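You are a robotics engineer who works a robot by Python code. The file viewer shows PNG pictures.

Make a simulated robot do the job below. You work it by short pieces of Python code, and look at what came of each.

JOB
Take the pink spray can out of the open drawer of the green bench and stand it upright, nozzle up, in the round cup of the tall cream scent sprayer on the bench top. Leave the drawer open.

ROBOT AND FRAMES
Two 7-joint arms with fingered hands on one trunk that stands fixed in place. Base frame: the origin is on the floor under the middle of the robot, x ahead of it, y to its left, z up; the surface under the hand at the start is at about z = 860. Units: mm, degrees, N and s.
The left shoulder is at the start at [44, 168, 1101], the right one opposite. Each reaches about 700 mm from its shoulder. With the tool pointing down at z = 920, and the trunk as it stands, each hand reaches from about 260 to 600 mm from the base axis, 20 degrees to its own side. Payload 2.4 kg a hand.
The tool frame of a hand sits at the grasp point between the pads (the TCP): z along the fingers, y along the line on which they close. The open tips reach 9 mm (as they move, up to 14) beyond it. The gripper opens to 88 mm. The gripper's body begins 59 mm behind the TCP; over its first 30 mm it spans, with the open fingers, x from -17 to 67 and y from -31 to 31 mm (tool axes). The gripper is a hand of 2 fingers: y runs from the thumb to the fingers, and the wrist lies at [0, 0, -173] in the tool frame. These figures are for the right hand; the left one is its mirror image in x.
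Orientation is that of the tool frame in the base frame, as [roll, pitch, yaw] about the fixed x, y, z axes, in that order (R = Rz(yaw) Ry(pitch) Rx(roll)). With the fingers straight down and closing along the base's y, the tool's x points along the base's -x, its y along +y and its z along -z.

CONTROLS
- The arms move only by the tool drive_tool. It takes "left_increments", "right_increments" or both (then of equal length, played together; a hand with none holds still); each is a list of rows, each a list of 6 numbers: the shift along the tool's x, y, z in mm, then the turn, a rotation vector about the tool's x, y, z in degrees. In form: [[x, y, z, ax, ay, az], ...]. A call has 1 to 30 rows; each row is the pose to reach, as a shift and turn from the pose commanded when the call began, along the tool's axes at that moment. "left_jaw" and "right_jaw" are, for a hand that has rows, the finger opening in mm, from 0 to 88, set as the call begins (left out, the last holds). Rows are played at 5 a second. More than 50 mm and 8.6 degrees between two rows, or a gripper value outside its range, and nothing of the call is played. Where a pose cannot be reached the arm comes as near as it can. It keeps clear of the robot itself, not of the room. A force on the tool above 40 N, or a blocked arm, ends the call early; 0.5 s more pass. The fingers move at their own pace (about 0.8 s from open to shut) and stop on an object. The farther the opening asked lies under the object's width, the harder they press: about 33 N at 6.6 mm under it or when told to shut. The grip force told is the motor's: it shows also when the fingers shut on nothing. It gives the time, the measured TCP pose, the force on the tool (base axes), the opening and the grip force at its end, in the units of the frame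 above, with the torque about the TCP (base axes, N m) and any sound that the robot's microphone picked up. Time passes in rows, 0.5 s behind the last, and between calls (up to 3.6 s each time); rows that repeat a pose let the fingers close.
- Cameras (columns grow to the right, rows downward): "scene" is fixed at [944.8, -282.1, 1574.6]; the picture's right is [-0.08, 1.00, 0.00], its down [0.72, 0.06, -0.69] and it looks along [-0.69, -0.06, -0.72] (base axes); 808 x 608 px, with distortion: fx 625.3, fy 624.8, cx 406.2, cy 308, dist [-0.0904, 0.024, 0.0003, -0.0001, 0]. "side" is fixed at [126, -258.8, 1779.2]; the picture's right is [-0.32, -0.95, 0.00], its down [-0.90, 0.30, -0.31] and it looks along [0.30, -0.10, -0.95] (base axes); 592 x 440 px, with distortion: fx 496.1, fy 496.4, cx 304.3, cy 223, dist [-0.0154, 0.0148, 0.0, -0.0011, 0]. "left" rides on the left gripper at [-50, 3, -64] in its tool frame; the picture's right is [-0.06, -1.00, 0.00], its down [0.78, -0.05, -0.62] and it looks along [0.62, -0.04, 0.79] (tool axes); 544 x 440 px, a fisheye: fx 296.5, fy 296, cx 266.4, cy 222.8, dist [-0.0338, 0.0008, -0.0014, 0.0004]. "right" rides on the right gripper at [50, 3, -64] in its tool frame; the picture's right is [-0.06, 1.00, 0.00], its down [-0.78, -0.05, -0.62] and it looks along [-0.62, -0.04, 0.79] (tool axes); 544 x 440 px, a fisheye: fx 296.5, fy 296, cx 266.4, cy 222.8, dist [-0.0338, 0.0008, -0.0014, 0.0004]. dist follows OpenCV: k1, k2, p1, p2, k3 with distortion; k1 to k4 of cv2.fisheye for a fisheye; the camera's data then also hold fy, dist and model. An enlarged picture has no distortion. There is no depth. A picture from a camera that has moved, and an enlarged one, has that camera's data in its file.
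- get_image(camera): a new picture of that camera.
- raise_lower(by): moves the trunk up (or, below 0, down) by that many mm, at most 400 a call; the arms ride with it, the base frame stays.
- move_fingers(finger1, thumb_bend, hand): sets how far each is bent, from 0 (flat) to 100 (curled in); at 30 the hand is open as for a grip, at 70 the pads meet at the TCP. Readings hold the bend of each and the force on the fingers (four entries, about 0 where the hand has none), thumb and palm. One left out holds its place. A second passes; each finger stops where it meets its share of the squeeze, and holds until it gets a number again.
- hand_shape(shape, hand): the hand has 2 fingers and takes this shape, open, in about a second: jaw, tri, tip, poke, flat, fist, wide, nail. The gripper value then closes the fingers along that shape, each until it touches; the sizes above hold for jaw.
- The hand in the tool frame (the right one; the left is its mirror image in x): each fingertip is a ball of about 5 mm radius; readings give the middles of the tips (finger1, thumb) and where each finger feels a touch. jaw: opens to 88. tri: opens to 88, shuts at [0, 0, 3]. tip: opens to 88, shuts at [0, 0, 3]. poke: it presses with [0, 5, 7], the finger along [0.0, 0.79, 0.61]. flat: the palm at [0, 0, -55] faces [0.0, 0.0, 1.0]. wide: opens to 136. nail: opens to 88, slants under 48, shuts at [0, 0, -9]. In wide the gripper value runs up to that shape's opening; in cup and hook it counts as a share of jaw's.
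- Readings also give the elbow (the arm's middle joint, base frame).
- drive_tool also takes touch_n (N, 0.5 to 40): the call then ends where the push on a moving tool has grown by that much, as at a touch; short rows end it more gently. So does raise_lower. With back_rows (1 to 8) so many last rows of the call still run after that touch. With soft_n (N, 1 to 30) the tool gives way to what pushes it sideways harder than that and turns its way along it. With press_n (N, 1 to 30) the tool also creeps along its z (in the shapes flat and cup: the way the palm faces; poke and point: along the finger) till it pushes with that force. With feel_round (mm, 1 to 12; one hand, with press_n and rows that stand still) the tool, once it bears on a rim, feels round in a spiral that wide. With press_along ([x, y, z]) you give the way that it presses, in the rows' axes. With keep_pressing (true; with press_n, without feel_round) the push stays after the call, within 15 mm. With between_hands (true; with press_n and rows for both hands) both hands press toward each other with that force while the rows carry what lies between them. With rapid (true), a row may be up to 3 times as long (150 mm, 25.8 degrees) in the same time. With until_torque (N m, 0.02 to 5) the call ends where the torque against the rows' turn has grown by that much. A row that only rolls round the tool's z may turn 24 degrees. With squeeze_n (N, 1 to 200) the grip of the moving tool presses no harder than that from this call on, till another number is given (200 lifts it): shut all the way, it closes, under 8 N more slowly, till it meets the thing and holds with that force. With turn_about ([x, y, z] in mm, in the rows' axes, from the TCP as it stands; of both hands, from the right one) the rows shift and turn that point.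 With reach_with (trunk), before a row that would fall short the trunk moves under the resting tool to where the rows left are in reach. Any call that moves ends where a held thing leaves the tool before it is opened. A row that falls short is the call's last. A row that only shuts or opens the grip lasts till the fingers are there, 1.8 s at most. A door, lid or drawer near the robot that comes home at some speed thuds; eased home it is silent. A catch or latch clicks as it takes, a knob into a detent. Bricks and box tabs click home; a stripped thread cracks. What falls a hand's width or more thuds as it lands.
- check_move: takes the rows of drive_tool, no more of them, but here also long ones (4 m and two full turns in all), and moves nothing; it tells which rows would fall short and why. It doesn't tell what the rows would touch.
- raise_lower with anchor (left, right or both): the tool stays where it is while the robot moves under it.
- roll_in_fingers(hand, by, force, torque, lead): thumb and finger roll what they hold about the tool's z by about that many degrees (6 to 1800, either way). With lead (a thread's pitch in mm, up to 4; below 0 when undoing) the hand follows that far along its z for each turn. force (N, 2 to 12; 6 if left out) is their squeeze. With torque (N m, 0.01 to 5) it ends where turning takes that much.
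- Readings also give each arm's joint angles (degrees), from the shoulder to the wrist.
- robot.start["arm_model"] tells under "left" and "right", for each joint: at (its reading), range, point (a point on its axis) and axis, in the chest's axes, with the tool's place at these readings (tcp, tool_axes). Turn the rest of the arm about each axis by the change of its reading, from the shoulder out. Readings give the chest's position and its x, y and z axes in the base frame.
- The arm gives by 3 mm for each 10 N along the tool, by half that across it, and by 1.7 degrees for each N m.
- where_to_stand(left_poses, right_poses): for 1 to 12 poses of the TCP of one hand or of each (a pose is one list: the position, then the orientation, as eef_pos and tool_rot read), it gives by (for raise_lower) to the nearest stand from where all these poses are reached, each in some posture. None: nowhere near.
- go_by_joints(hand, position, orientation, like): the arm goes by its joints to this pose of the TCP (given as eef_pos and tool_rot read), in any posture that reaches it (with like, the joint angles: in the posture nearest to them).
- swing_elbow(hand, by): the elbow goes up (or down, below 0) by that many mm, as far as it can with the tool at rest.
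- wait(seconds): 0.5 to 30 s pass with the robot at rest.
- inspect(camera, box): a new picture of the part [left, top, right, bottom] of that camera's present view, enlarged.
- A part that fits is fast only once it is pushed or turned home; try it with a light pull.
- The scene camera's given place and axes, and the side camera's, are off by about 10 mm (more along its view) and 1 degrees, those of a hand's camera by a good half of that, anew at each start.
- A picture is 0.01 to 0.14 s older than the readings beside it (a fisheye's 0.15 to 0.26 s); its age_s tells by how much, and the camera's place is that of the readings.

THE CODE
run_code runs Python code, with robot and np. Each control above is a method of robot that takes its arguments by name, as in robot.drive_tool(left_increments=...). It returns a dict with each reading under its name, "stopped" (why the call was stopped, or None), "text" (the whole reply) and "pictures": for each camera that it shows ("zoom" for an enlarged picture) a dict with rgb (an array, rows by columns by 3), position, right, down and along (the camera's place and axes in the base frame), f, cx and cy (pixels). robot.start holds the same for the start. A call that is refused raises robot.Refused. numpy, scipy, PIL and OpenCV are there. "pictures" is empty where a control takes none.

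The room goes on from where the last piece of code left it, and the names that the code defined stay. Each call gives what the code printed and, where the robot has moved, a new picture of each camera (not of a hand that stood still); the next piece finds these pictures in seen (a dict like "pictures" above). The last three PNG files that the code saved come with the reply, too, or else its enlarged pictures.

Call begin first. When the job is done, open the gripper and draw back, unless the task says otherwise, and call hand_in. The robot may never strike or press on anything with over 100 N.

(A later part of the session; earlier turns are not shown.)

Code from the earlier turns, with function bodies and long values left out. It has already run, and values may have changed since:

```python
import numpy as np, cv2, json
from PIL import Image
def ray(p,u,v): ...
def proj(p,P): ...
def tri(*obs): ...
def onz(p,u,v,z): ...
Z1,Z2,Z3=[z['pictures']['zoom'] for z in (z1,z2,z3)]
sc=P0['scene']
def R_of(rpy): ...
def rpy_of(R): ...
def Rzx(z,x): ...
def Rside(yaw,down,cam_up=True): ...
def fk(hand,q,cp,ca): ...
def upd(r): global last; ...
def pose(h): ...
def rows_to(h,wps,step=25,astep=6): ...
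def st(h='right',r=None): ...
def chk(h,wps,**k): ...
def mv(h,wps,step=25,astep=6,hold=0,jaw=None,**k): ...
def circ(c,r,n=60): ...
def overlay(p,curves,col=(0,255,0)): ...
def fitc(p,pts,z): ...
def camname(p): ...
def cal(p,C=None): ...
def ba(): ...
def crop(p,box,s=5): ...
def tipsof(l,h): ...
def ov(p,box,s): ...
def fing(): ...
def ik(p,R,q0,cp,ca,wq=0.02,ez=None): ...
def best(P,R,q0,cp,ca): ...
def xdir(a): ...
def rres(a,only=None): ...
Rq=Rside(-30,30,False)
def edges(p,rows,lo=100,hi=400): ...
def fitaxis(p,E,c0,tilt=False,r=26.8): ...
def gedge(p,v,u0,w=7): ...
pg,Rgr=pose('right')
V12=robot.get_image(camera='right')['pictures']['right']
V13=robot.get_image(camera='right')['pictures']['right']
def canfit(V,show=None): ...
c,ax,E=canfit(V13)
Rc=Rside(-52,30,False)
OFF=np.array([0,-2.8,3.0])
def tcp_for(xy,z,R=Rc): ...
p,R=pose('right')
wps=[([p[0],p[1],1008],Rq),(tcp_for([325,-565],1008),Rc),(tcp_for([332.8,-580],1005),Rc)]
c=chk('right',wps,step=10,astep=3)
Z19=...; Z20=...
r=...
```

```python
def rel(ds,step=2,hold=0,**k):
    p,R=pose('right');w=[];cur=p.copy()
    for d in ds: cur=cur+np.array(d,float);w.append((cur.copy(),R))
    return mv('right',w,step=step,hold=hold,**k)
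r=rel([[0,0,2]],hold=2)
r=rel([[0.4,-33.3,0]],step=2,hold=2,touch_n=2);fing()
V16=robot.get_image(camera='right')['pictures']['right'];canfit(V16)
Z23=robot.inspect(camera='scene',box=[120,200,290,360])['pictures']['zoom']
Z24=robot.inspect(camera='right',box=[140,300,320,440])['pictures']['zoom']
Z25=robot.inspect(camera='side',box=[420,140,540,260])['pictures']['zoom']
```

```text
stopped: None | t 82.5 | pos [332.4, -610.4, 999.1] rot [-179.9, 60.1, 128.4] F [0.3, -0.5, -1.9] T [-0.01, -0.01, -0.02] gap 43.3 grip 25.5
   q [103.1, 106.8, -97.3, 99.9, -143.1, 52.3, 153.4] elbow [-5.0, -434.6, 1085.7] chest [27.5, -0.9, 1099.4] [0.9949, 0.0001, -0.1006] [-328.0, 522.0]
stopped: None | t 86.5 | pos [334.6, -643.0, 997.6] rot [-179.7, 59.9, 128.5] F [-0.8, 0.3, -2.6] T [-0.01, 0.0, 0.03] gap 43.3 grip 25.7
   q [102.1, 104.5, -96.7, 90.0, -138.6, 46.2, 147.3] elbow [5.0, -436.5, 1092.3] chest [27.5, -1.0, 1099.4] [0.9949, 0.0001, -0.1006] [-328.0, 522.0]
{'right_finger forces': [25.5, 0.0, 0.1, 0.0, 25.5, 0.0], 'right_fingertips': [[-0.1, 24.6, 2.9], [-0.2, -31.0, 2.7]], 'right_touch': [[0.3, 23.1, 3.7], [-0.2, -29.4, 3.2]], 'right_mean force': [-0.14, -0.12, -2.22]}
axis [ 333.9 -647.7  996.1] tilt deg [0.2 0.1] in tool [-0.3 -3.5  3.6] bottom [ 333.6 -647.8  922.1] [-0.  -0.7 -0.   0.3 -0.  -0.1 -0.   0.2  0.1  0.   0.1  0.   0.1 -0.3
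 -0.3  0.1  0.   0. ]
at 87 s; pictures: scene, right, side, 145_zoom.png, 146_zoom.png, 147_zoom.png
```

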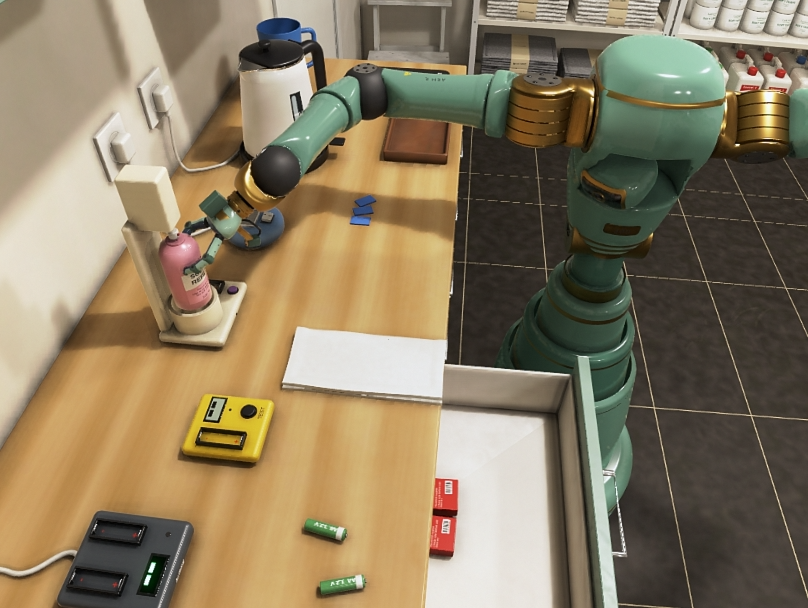

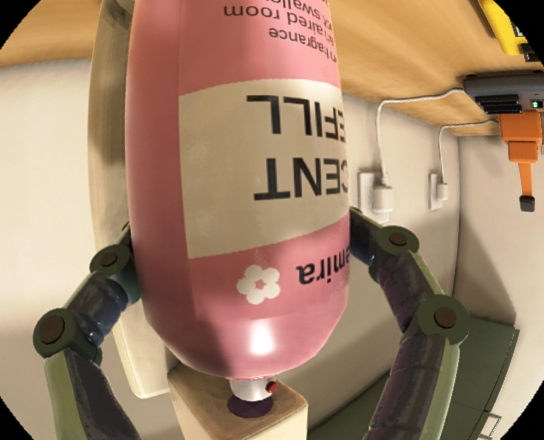

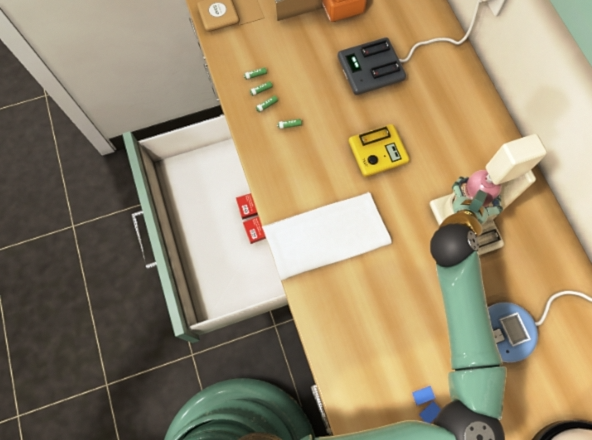

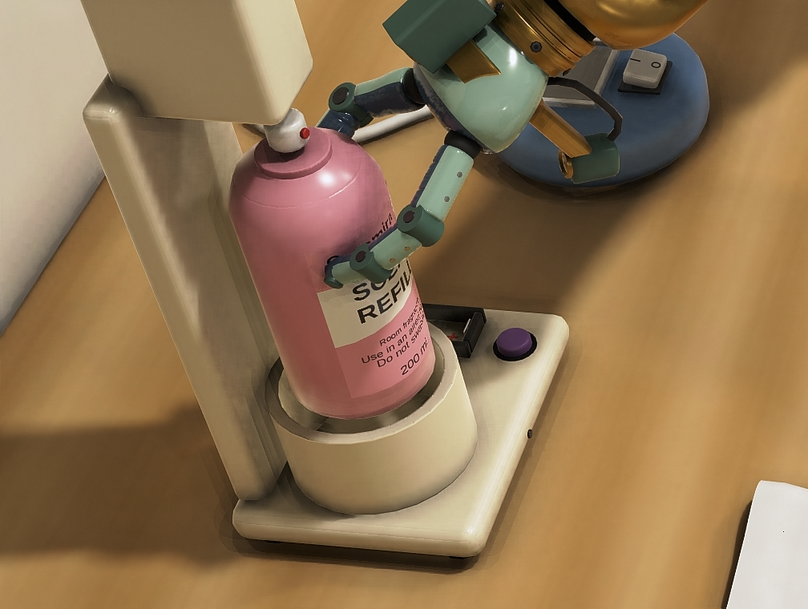

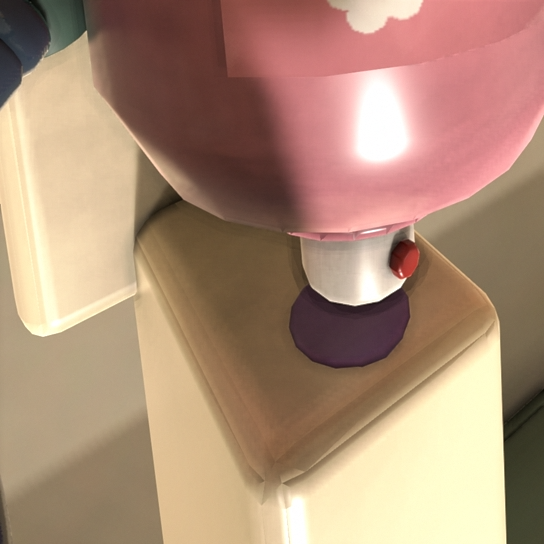

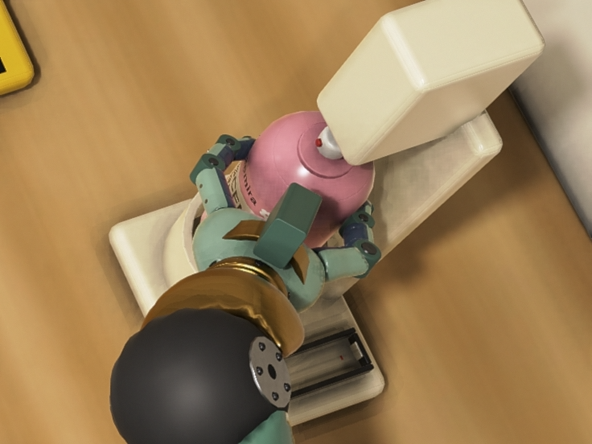

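```python
r=rel([[-0.7,0,-10],[0,0,-42]],step=2,touch_n=3);fing()
r=upd(robot.wait(seconds=0.6));st();fing()
V17=robot.get_image(camera='right')['pictures']['right'];canfit(V17)
Z26=robot.inspect(camera='scene',box=[120,200,290,360])['pictures']['zoom']
```

```text
stopped: stopped in row 24 (right hand): the force on the tool changed by as much as was asked; the commanded pose now lies on the row's line, as far along as the tool got | t 91.8 | pos [333.7, -643.5, 957.3] rot [-179.7, 60.0, 128.4] F [0.4, 0.3, -1.2] T [0.03, -0.02, 0.01] gap 43.3 grip 25.1
   q [99.8, 103.7, -103.9, 89.1, -145.6, 40.2, 157.9] elbow [7.3, -435.8, 1089.3] chest [27.5, -0.9, 1099.4] [0.9949, 0.0001, -0.1006] [-328.0, 522.0]
{'right_finger forces': [25.6, 0.1, 0.0, 0.0, 25.5, 0.0], 'right_fingertips': [[-0.1, 24.6, 2.9], [-0.2, -31.0, 2.7]], 'right_touch': [[-0.5, 23.7, 2.5], [0.5, -28.8, 2.5]], 'right_mean force': [-0.14, -0.12, -2.22]}
stopped: None | t 92.4 | pos [333.7, -643.6, 957.3] rot [-179.8, 60.0, 128.4] F [0.5, 0.3, -1.0] T [0.04, 0.0, -0.04] gap 43.3 grip 25.1
   q [99.8, 103.7, -103.9, 89.1, -145.6, 40.1, 157.9] elbow [7.3, -435.8, 1089.3] chest [27.5, -0.9, 1099.4] [0.9949, 0.0001, -0.1006] [-328.0, 522.0]
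{'right_finger forces': [25.6, 0.0, 0.1, 0.1, 25.4, 0.1], 'right_fingertips': [[-0.1, 24.6, 2.9], [-0.2, -31.0, 2.7]], 'right_touch': [[-0.5, 23.5, 2.6], [-0.2, -28.6, 3.3]], 'right_mean force': [0.17, -0.06, -1.07]}
axis [ 333.6 -646.8  955.8] tilt deg [0.6 1.2] in tool [ 0.1 -2.   2.9] bottom [ 332.9 -648.3  881.8] [ 0.6 -2.6  0.  -0.4 -0.3  0.2 -1.1  1.1 -0.   0.3  0.1  0.2  0.2 -0.1
 -0.2 -0.4  0.   0. ]
at 92 s; pictures: scene, right, side, 152_zoom.png
```

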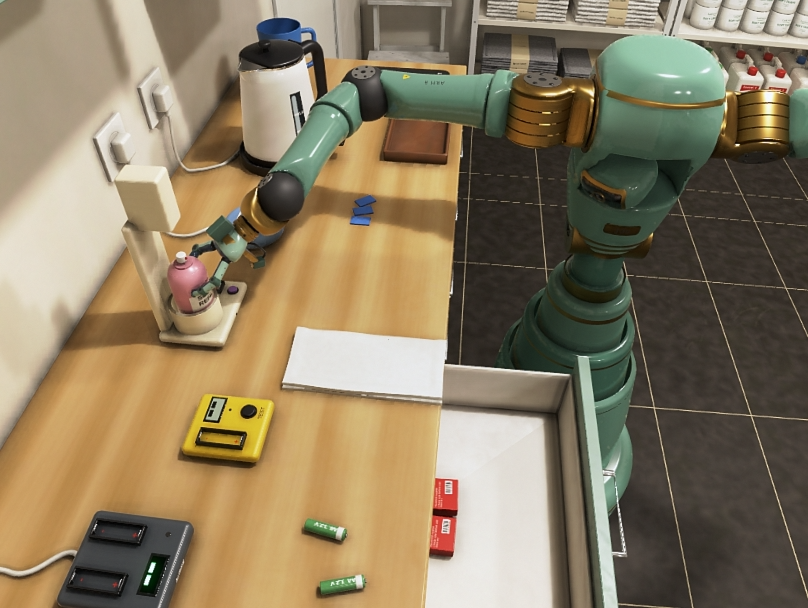

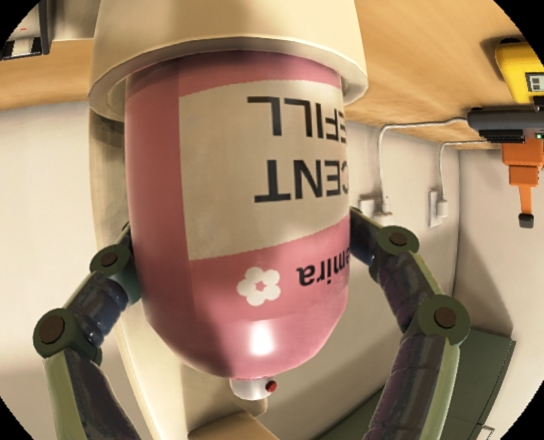

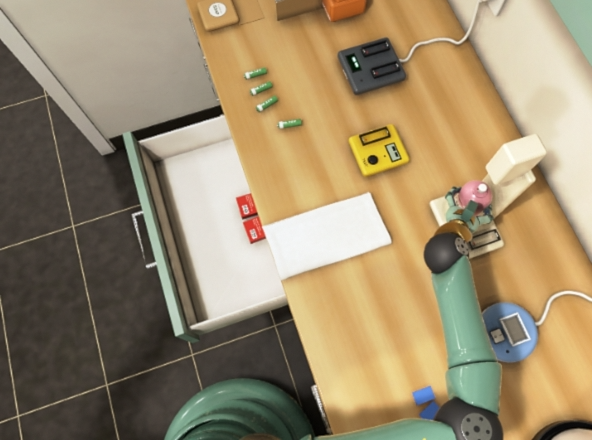

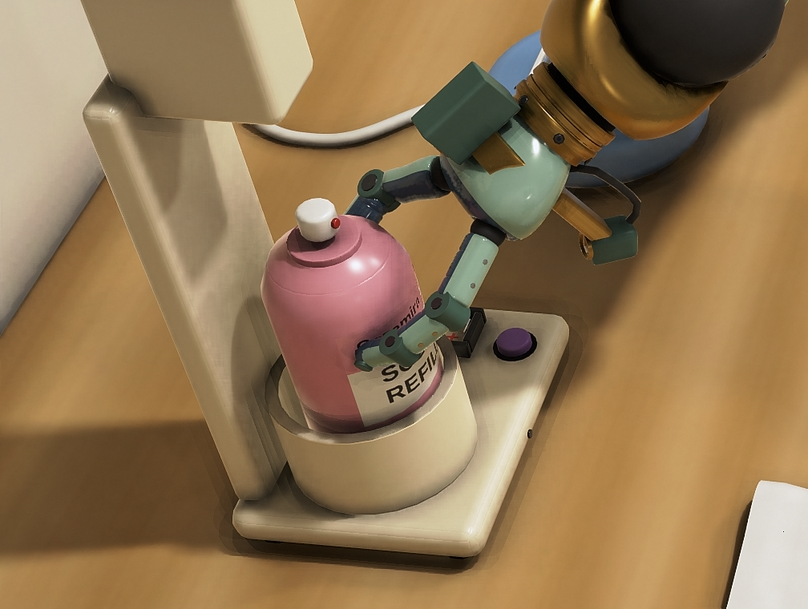

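```python
r=rel([[0,0,-0.6]],hold=2);fing()
r=upd(robot.drive_tool(right_increments=[[0]*6]*6,right_jaw=68));st();fing()
rear=np.array([np.cos(np.radians(128)),np.sin(np.radians(128)),0])
r=rel([rear*55+[0,0,8]],step=5,hold=1,touch_n=3);fing()
```

```text
stopped: None | t 93.1 | pos [333.6, -643.6, 957.1] rot [-179.8, 60.1, 128.4] F [-0.1, 0.1, 0.1] T [0.05, 0.02, 0.02] gap 43.3 grip 25.1
   q [99.8, 103.7, -104.0, 89.1, -145.7, 40.1, 158.1] elbow [7.3, -435.8, 1089.3] chest [27.4, -0.7, 1099.5] [0.9949, 0.0001, -0.1005] [-328.0, 522.0]
{'right_finger forces': [25.4, 0.1, 0.0, 0.1, 25.6, 0.0], 'right_fingertips': [[-0.1, 24.6, 2.9], [-0.2, -31.0, 2.7]], 'right_touch': [[0.3, 23.6, 2.8], [-0.6, -29.8, 3.5]], 'right_mean force': [0.74, -0.12, 0.1]}
stopped: None | t 95.3 | pos [333.7, -643.4, 956.6] rot [-179.8, 60.1, 128.5] F [0.3, 0.1, -0.3] T [0.0, 0.03, 0.0] gap 69.2 grip 0.1
   q [99.8, 103.7, -104.0, 89.1, -145.8, 40.1, 158.2] elbow [7.3, -435.8, 1089.3] chest [27.4, -0.7, 1099.5] [0.9949, 0.0001, -0.1005] [-328.0, 522.0]
{'right_finger forces': [0.1, 0.0, 0.0, 0.1, 0.0, 0.0], 'right_fingertips': [[0.0, 39.8, 4.2], [0.2, -40.4, 3.0]], 'right_touch': [[0.3, 23.6, 2.8], [-0.6, -29.8, 3.5]], 'right_mean force': [-0.04, 0.09, 0.14]}
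stopped: None | t 98.1 | pos [299.8, -599.5, 965.3] rot [-179.8, 60.1, 128.5] F [-0.7, 0.0, -0.2] T [0.02, 0.01, 0.06] gap 69.2 grip 0.1
   q [99.6, 113.6, -101.8, 106.8, -150.0, 48.2, 161.5] elbow [-36.2, -426.5, 1083.7] chest [27.1, -0.5, 1099.5] [0.995, 0.0001, -0.1002] [-328.0, 522.0]
{'right_finger forces': [0.1, 0.0, 0.1, 0.1, 0.0, 0.0], 'right_fingertips': [[0.0, 39.8, 4.2], [0.2, -40.4, 3.0]], 'right_touch': [[0.3, 23.6, 2.8], [-0.6, -29.8, 3.5]], 'right_mean force': [-0.04, 0.09, 0.14]}
at 98 s; pictures: scene, right, side
```

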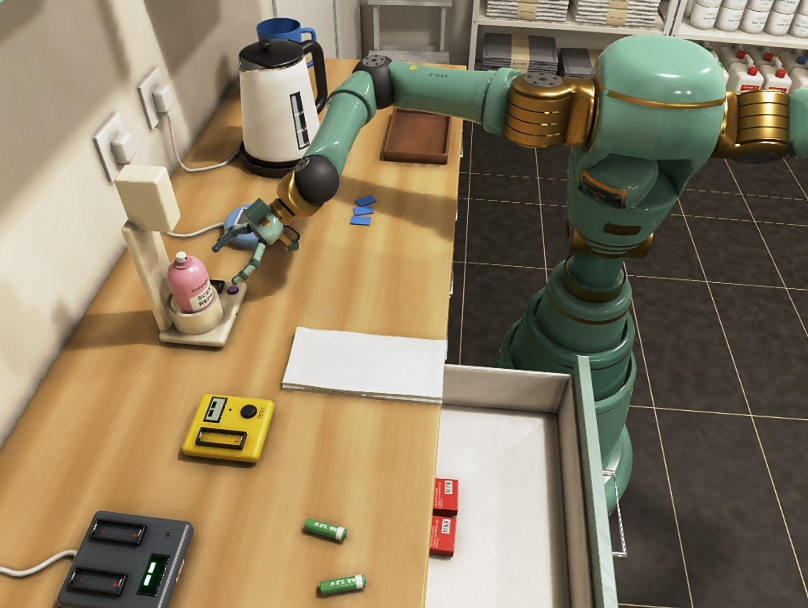

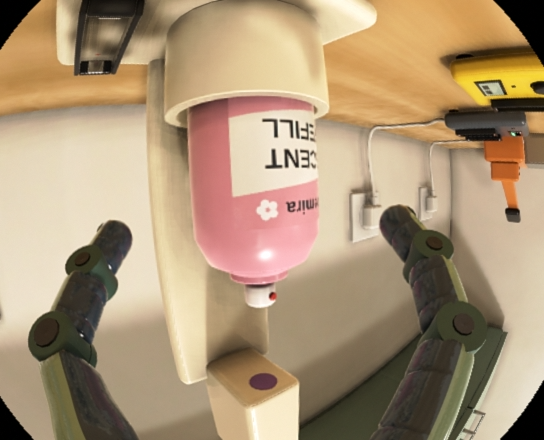

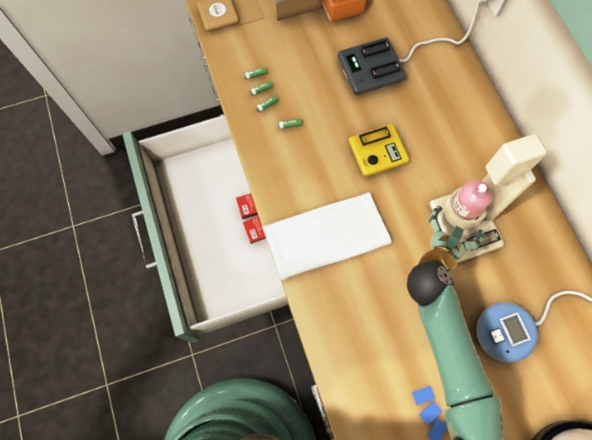

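```python
wps=[([285,-555,1010],Rside(-48,36,False)),([300,-430,1060],Rside(-25,65,False))]
c=chk('right',wps,step=15,astep=4)
if 'every row' in c['text']:
    r=mv('right',wps,step=15,astep=4,hold=1,jaw=88)
r=upd(robot.wait(seconds=3));st()
Z27=robot.inspect(camera='scene',box=[90,150,290,360])['pictures']['zoom']
Z28=robot.inspect(camera='side',box=[410,120,560,270])['pictures']['zoom']
s9=robot.get_image(camera='scene')['pictures']['scene']
Image.fromarray(np.hstack([Z1['rgb'],Z27['rgb']])).save('a.png')
Image.fromarray(np.hstack([Z3['rgb'],Z28['rgb']])).save('b.png')
Image.fromarray(np.clip(np.abs(s9['rgb'].astype(int)-sc['rgb'].astype(int))*2,0,255).astype(np.uint8)).save('c.png')
```

```text
15 every row is in reach
right fingertips at the last pose, as now bent (base frame): [[318.0, -396.0, 1056.0], [284.0, -467.0, 1056.0]]
stopped: None | t 101.8 | pos [299.7, -430.3, 1060.1] rot [179.9, 24.9, 154.5] F [0.3, -0.3, -0.5] T [0.02, -0.02, 0.0] gap 87.6 grip 0.0
   q [96.8, 102.6, -63.0, 116.4, -93.4, 95.5, 127.6] elbow [8.7, -436.6, 1106.5] chest [26.4, 0.2, 1096.3] [0.9948, 0.0001, -0.1016] [-328.0, 522.0]
stopped: None | t 104.8 | pos [299.7, -430.4, 1060.0] rot [179.9, 25.0, 154.6] F [0.2, -1.1, -0.4] T [0.01, 0.02, -0.02] gap 87.6 grip 0.0
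   q [96.8, 102.7, -63.1, 116.4, -93.4, 95.5, 127.6] elbow [8.7, -436.6, 1106.5] chest [26.4, 0.2, 1096.3] [0.9948, 0.0001, -0.1016] [-328.0, 522.0]
at 105 s; pictures: scene, right, side, a.png, b.png, c.png
```

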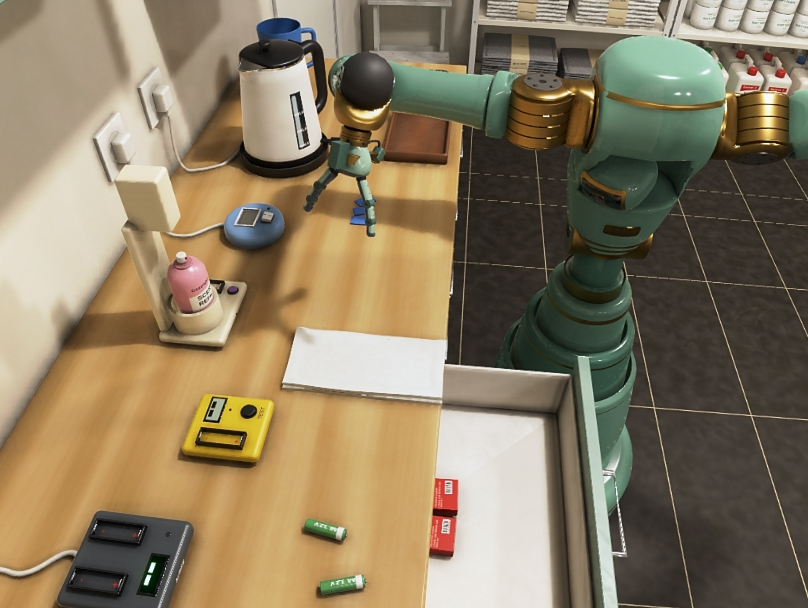

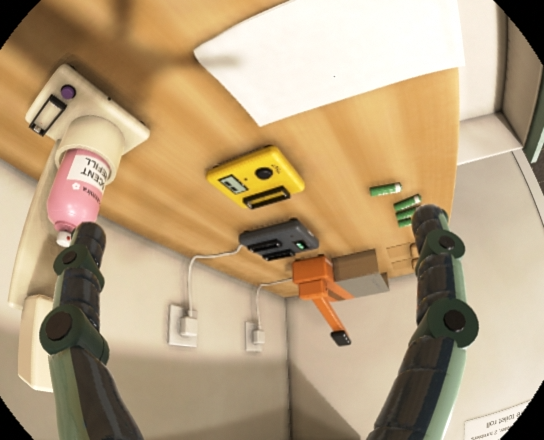

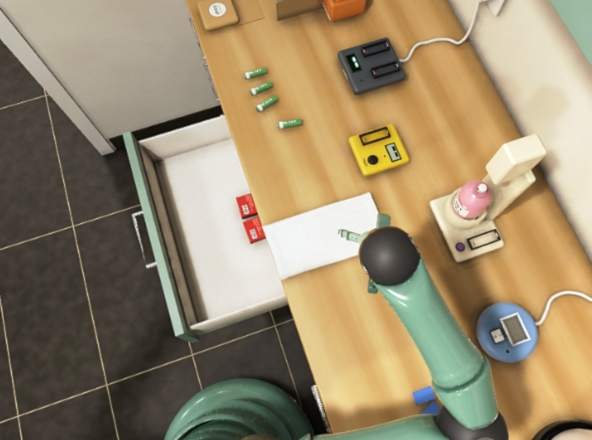

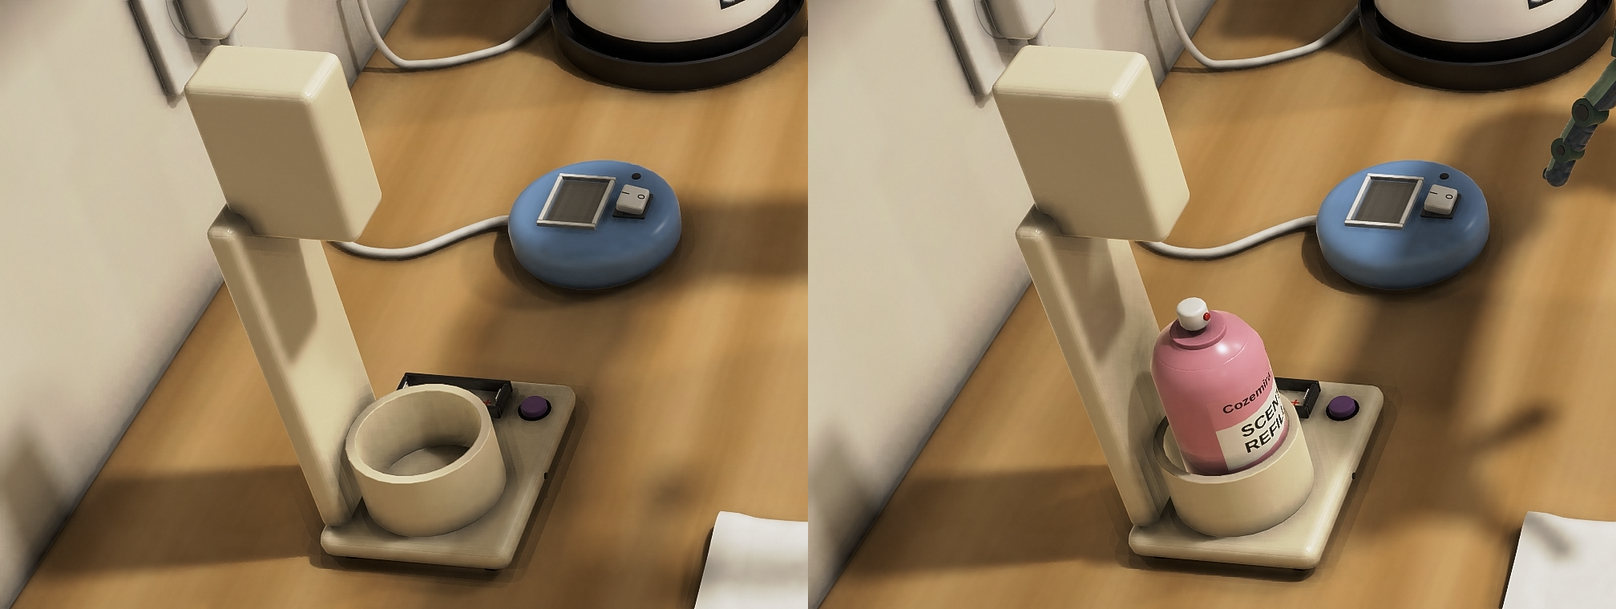

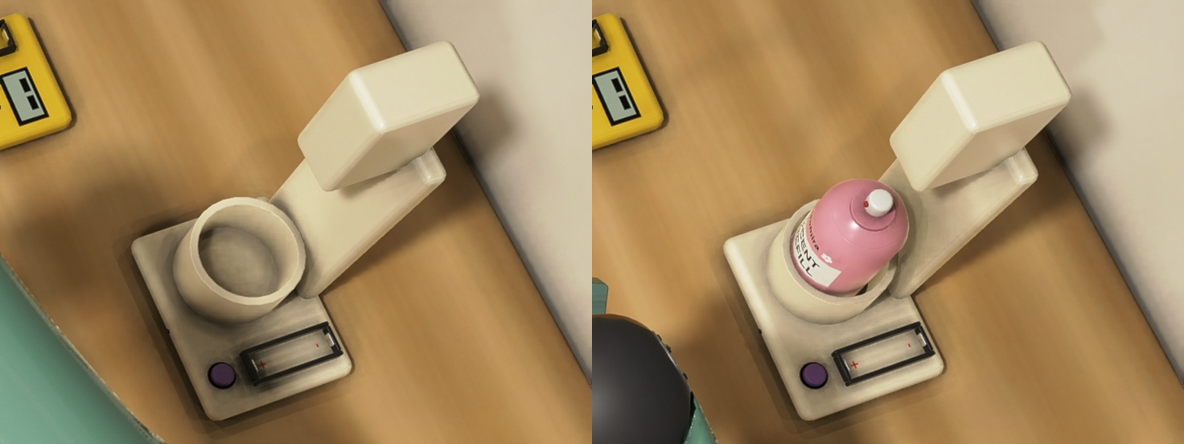

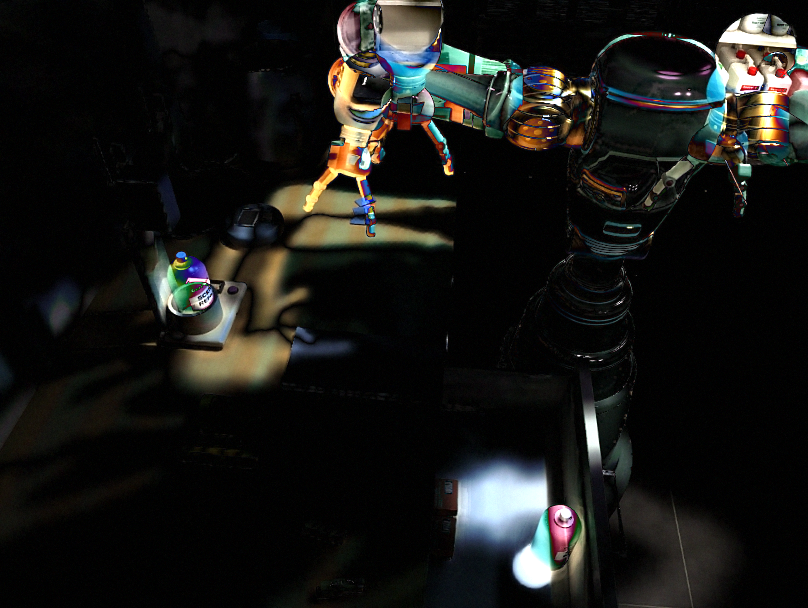

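Request:
hand_in()

```text
Handed in.
```

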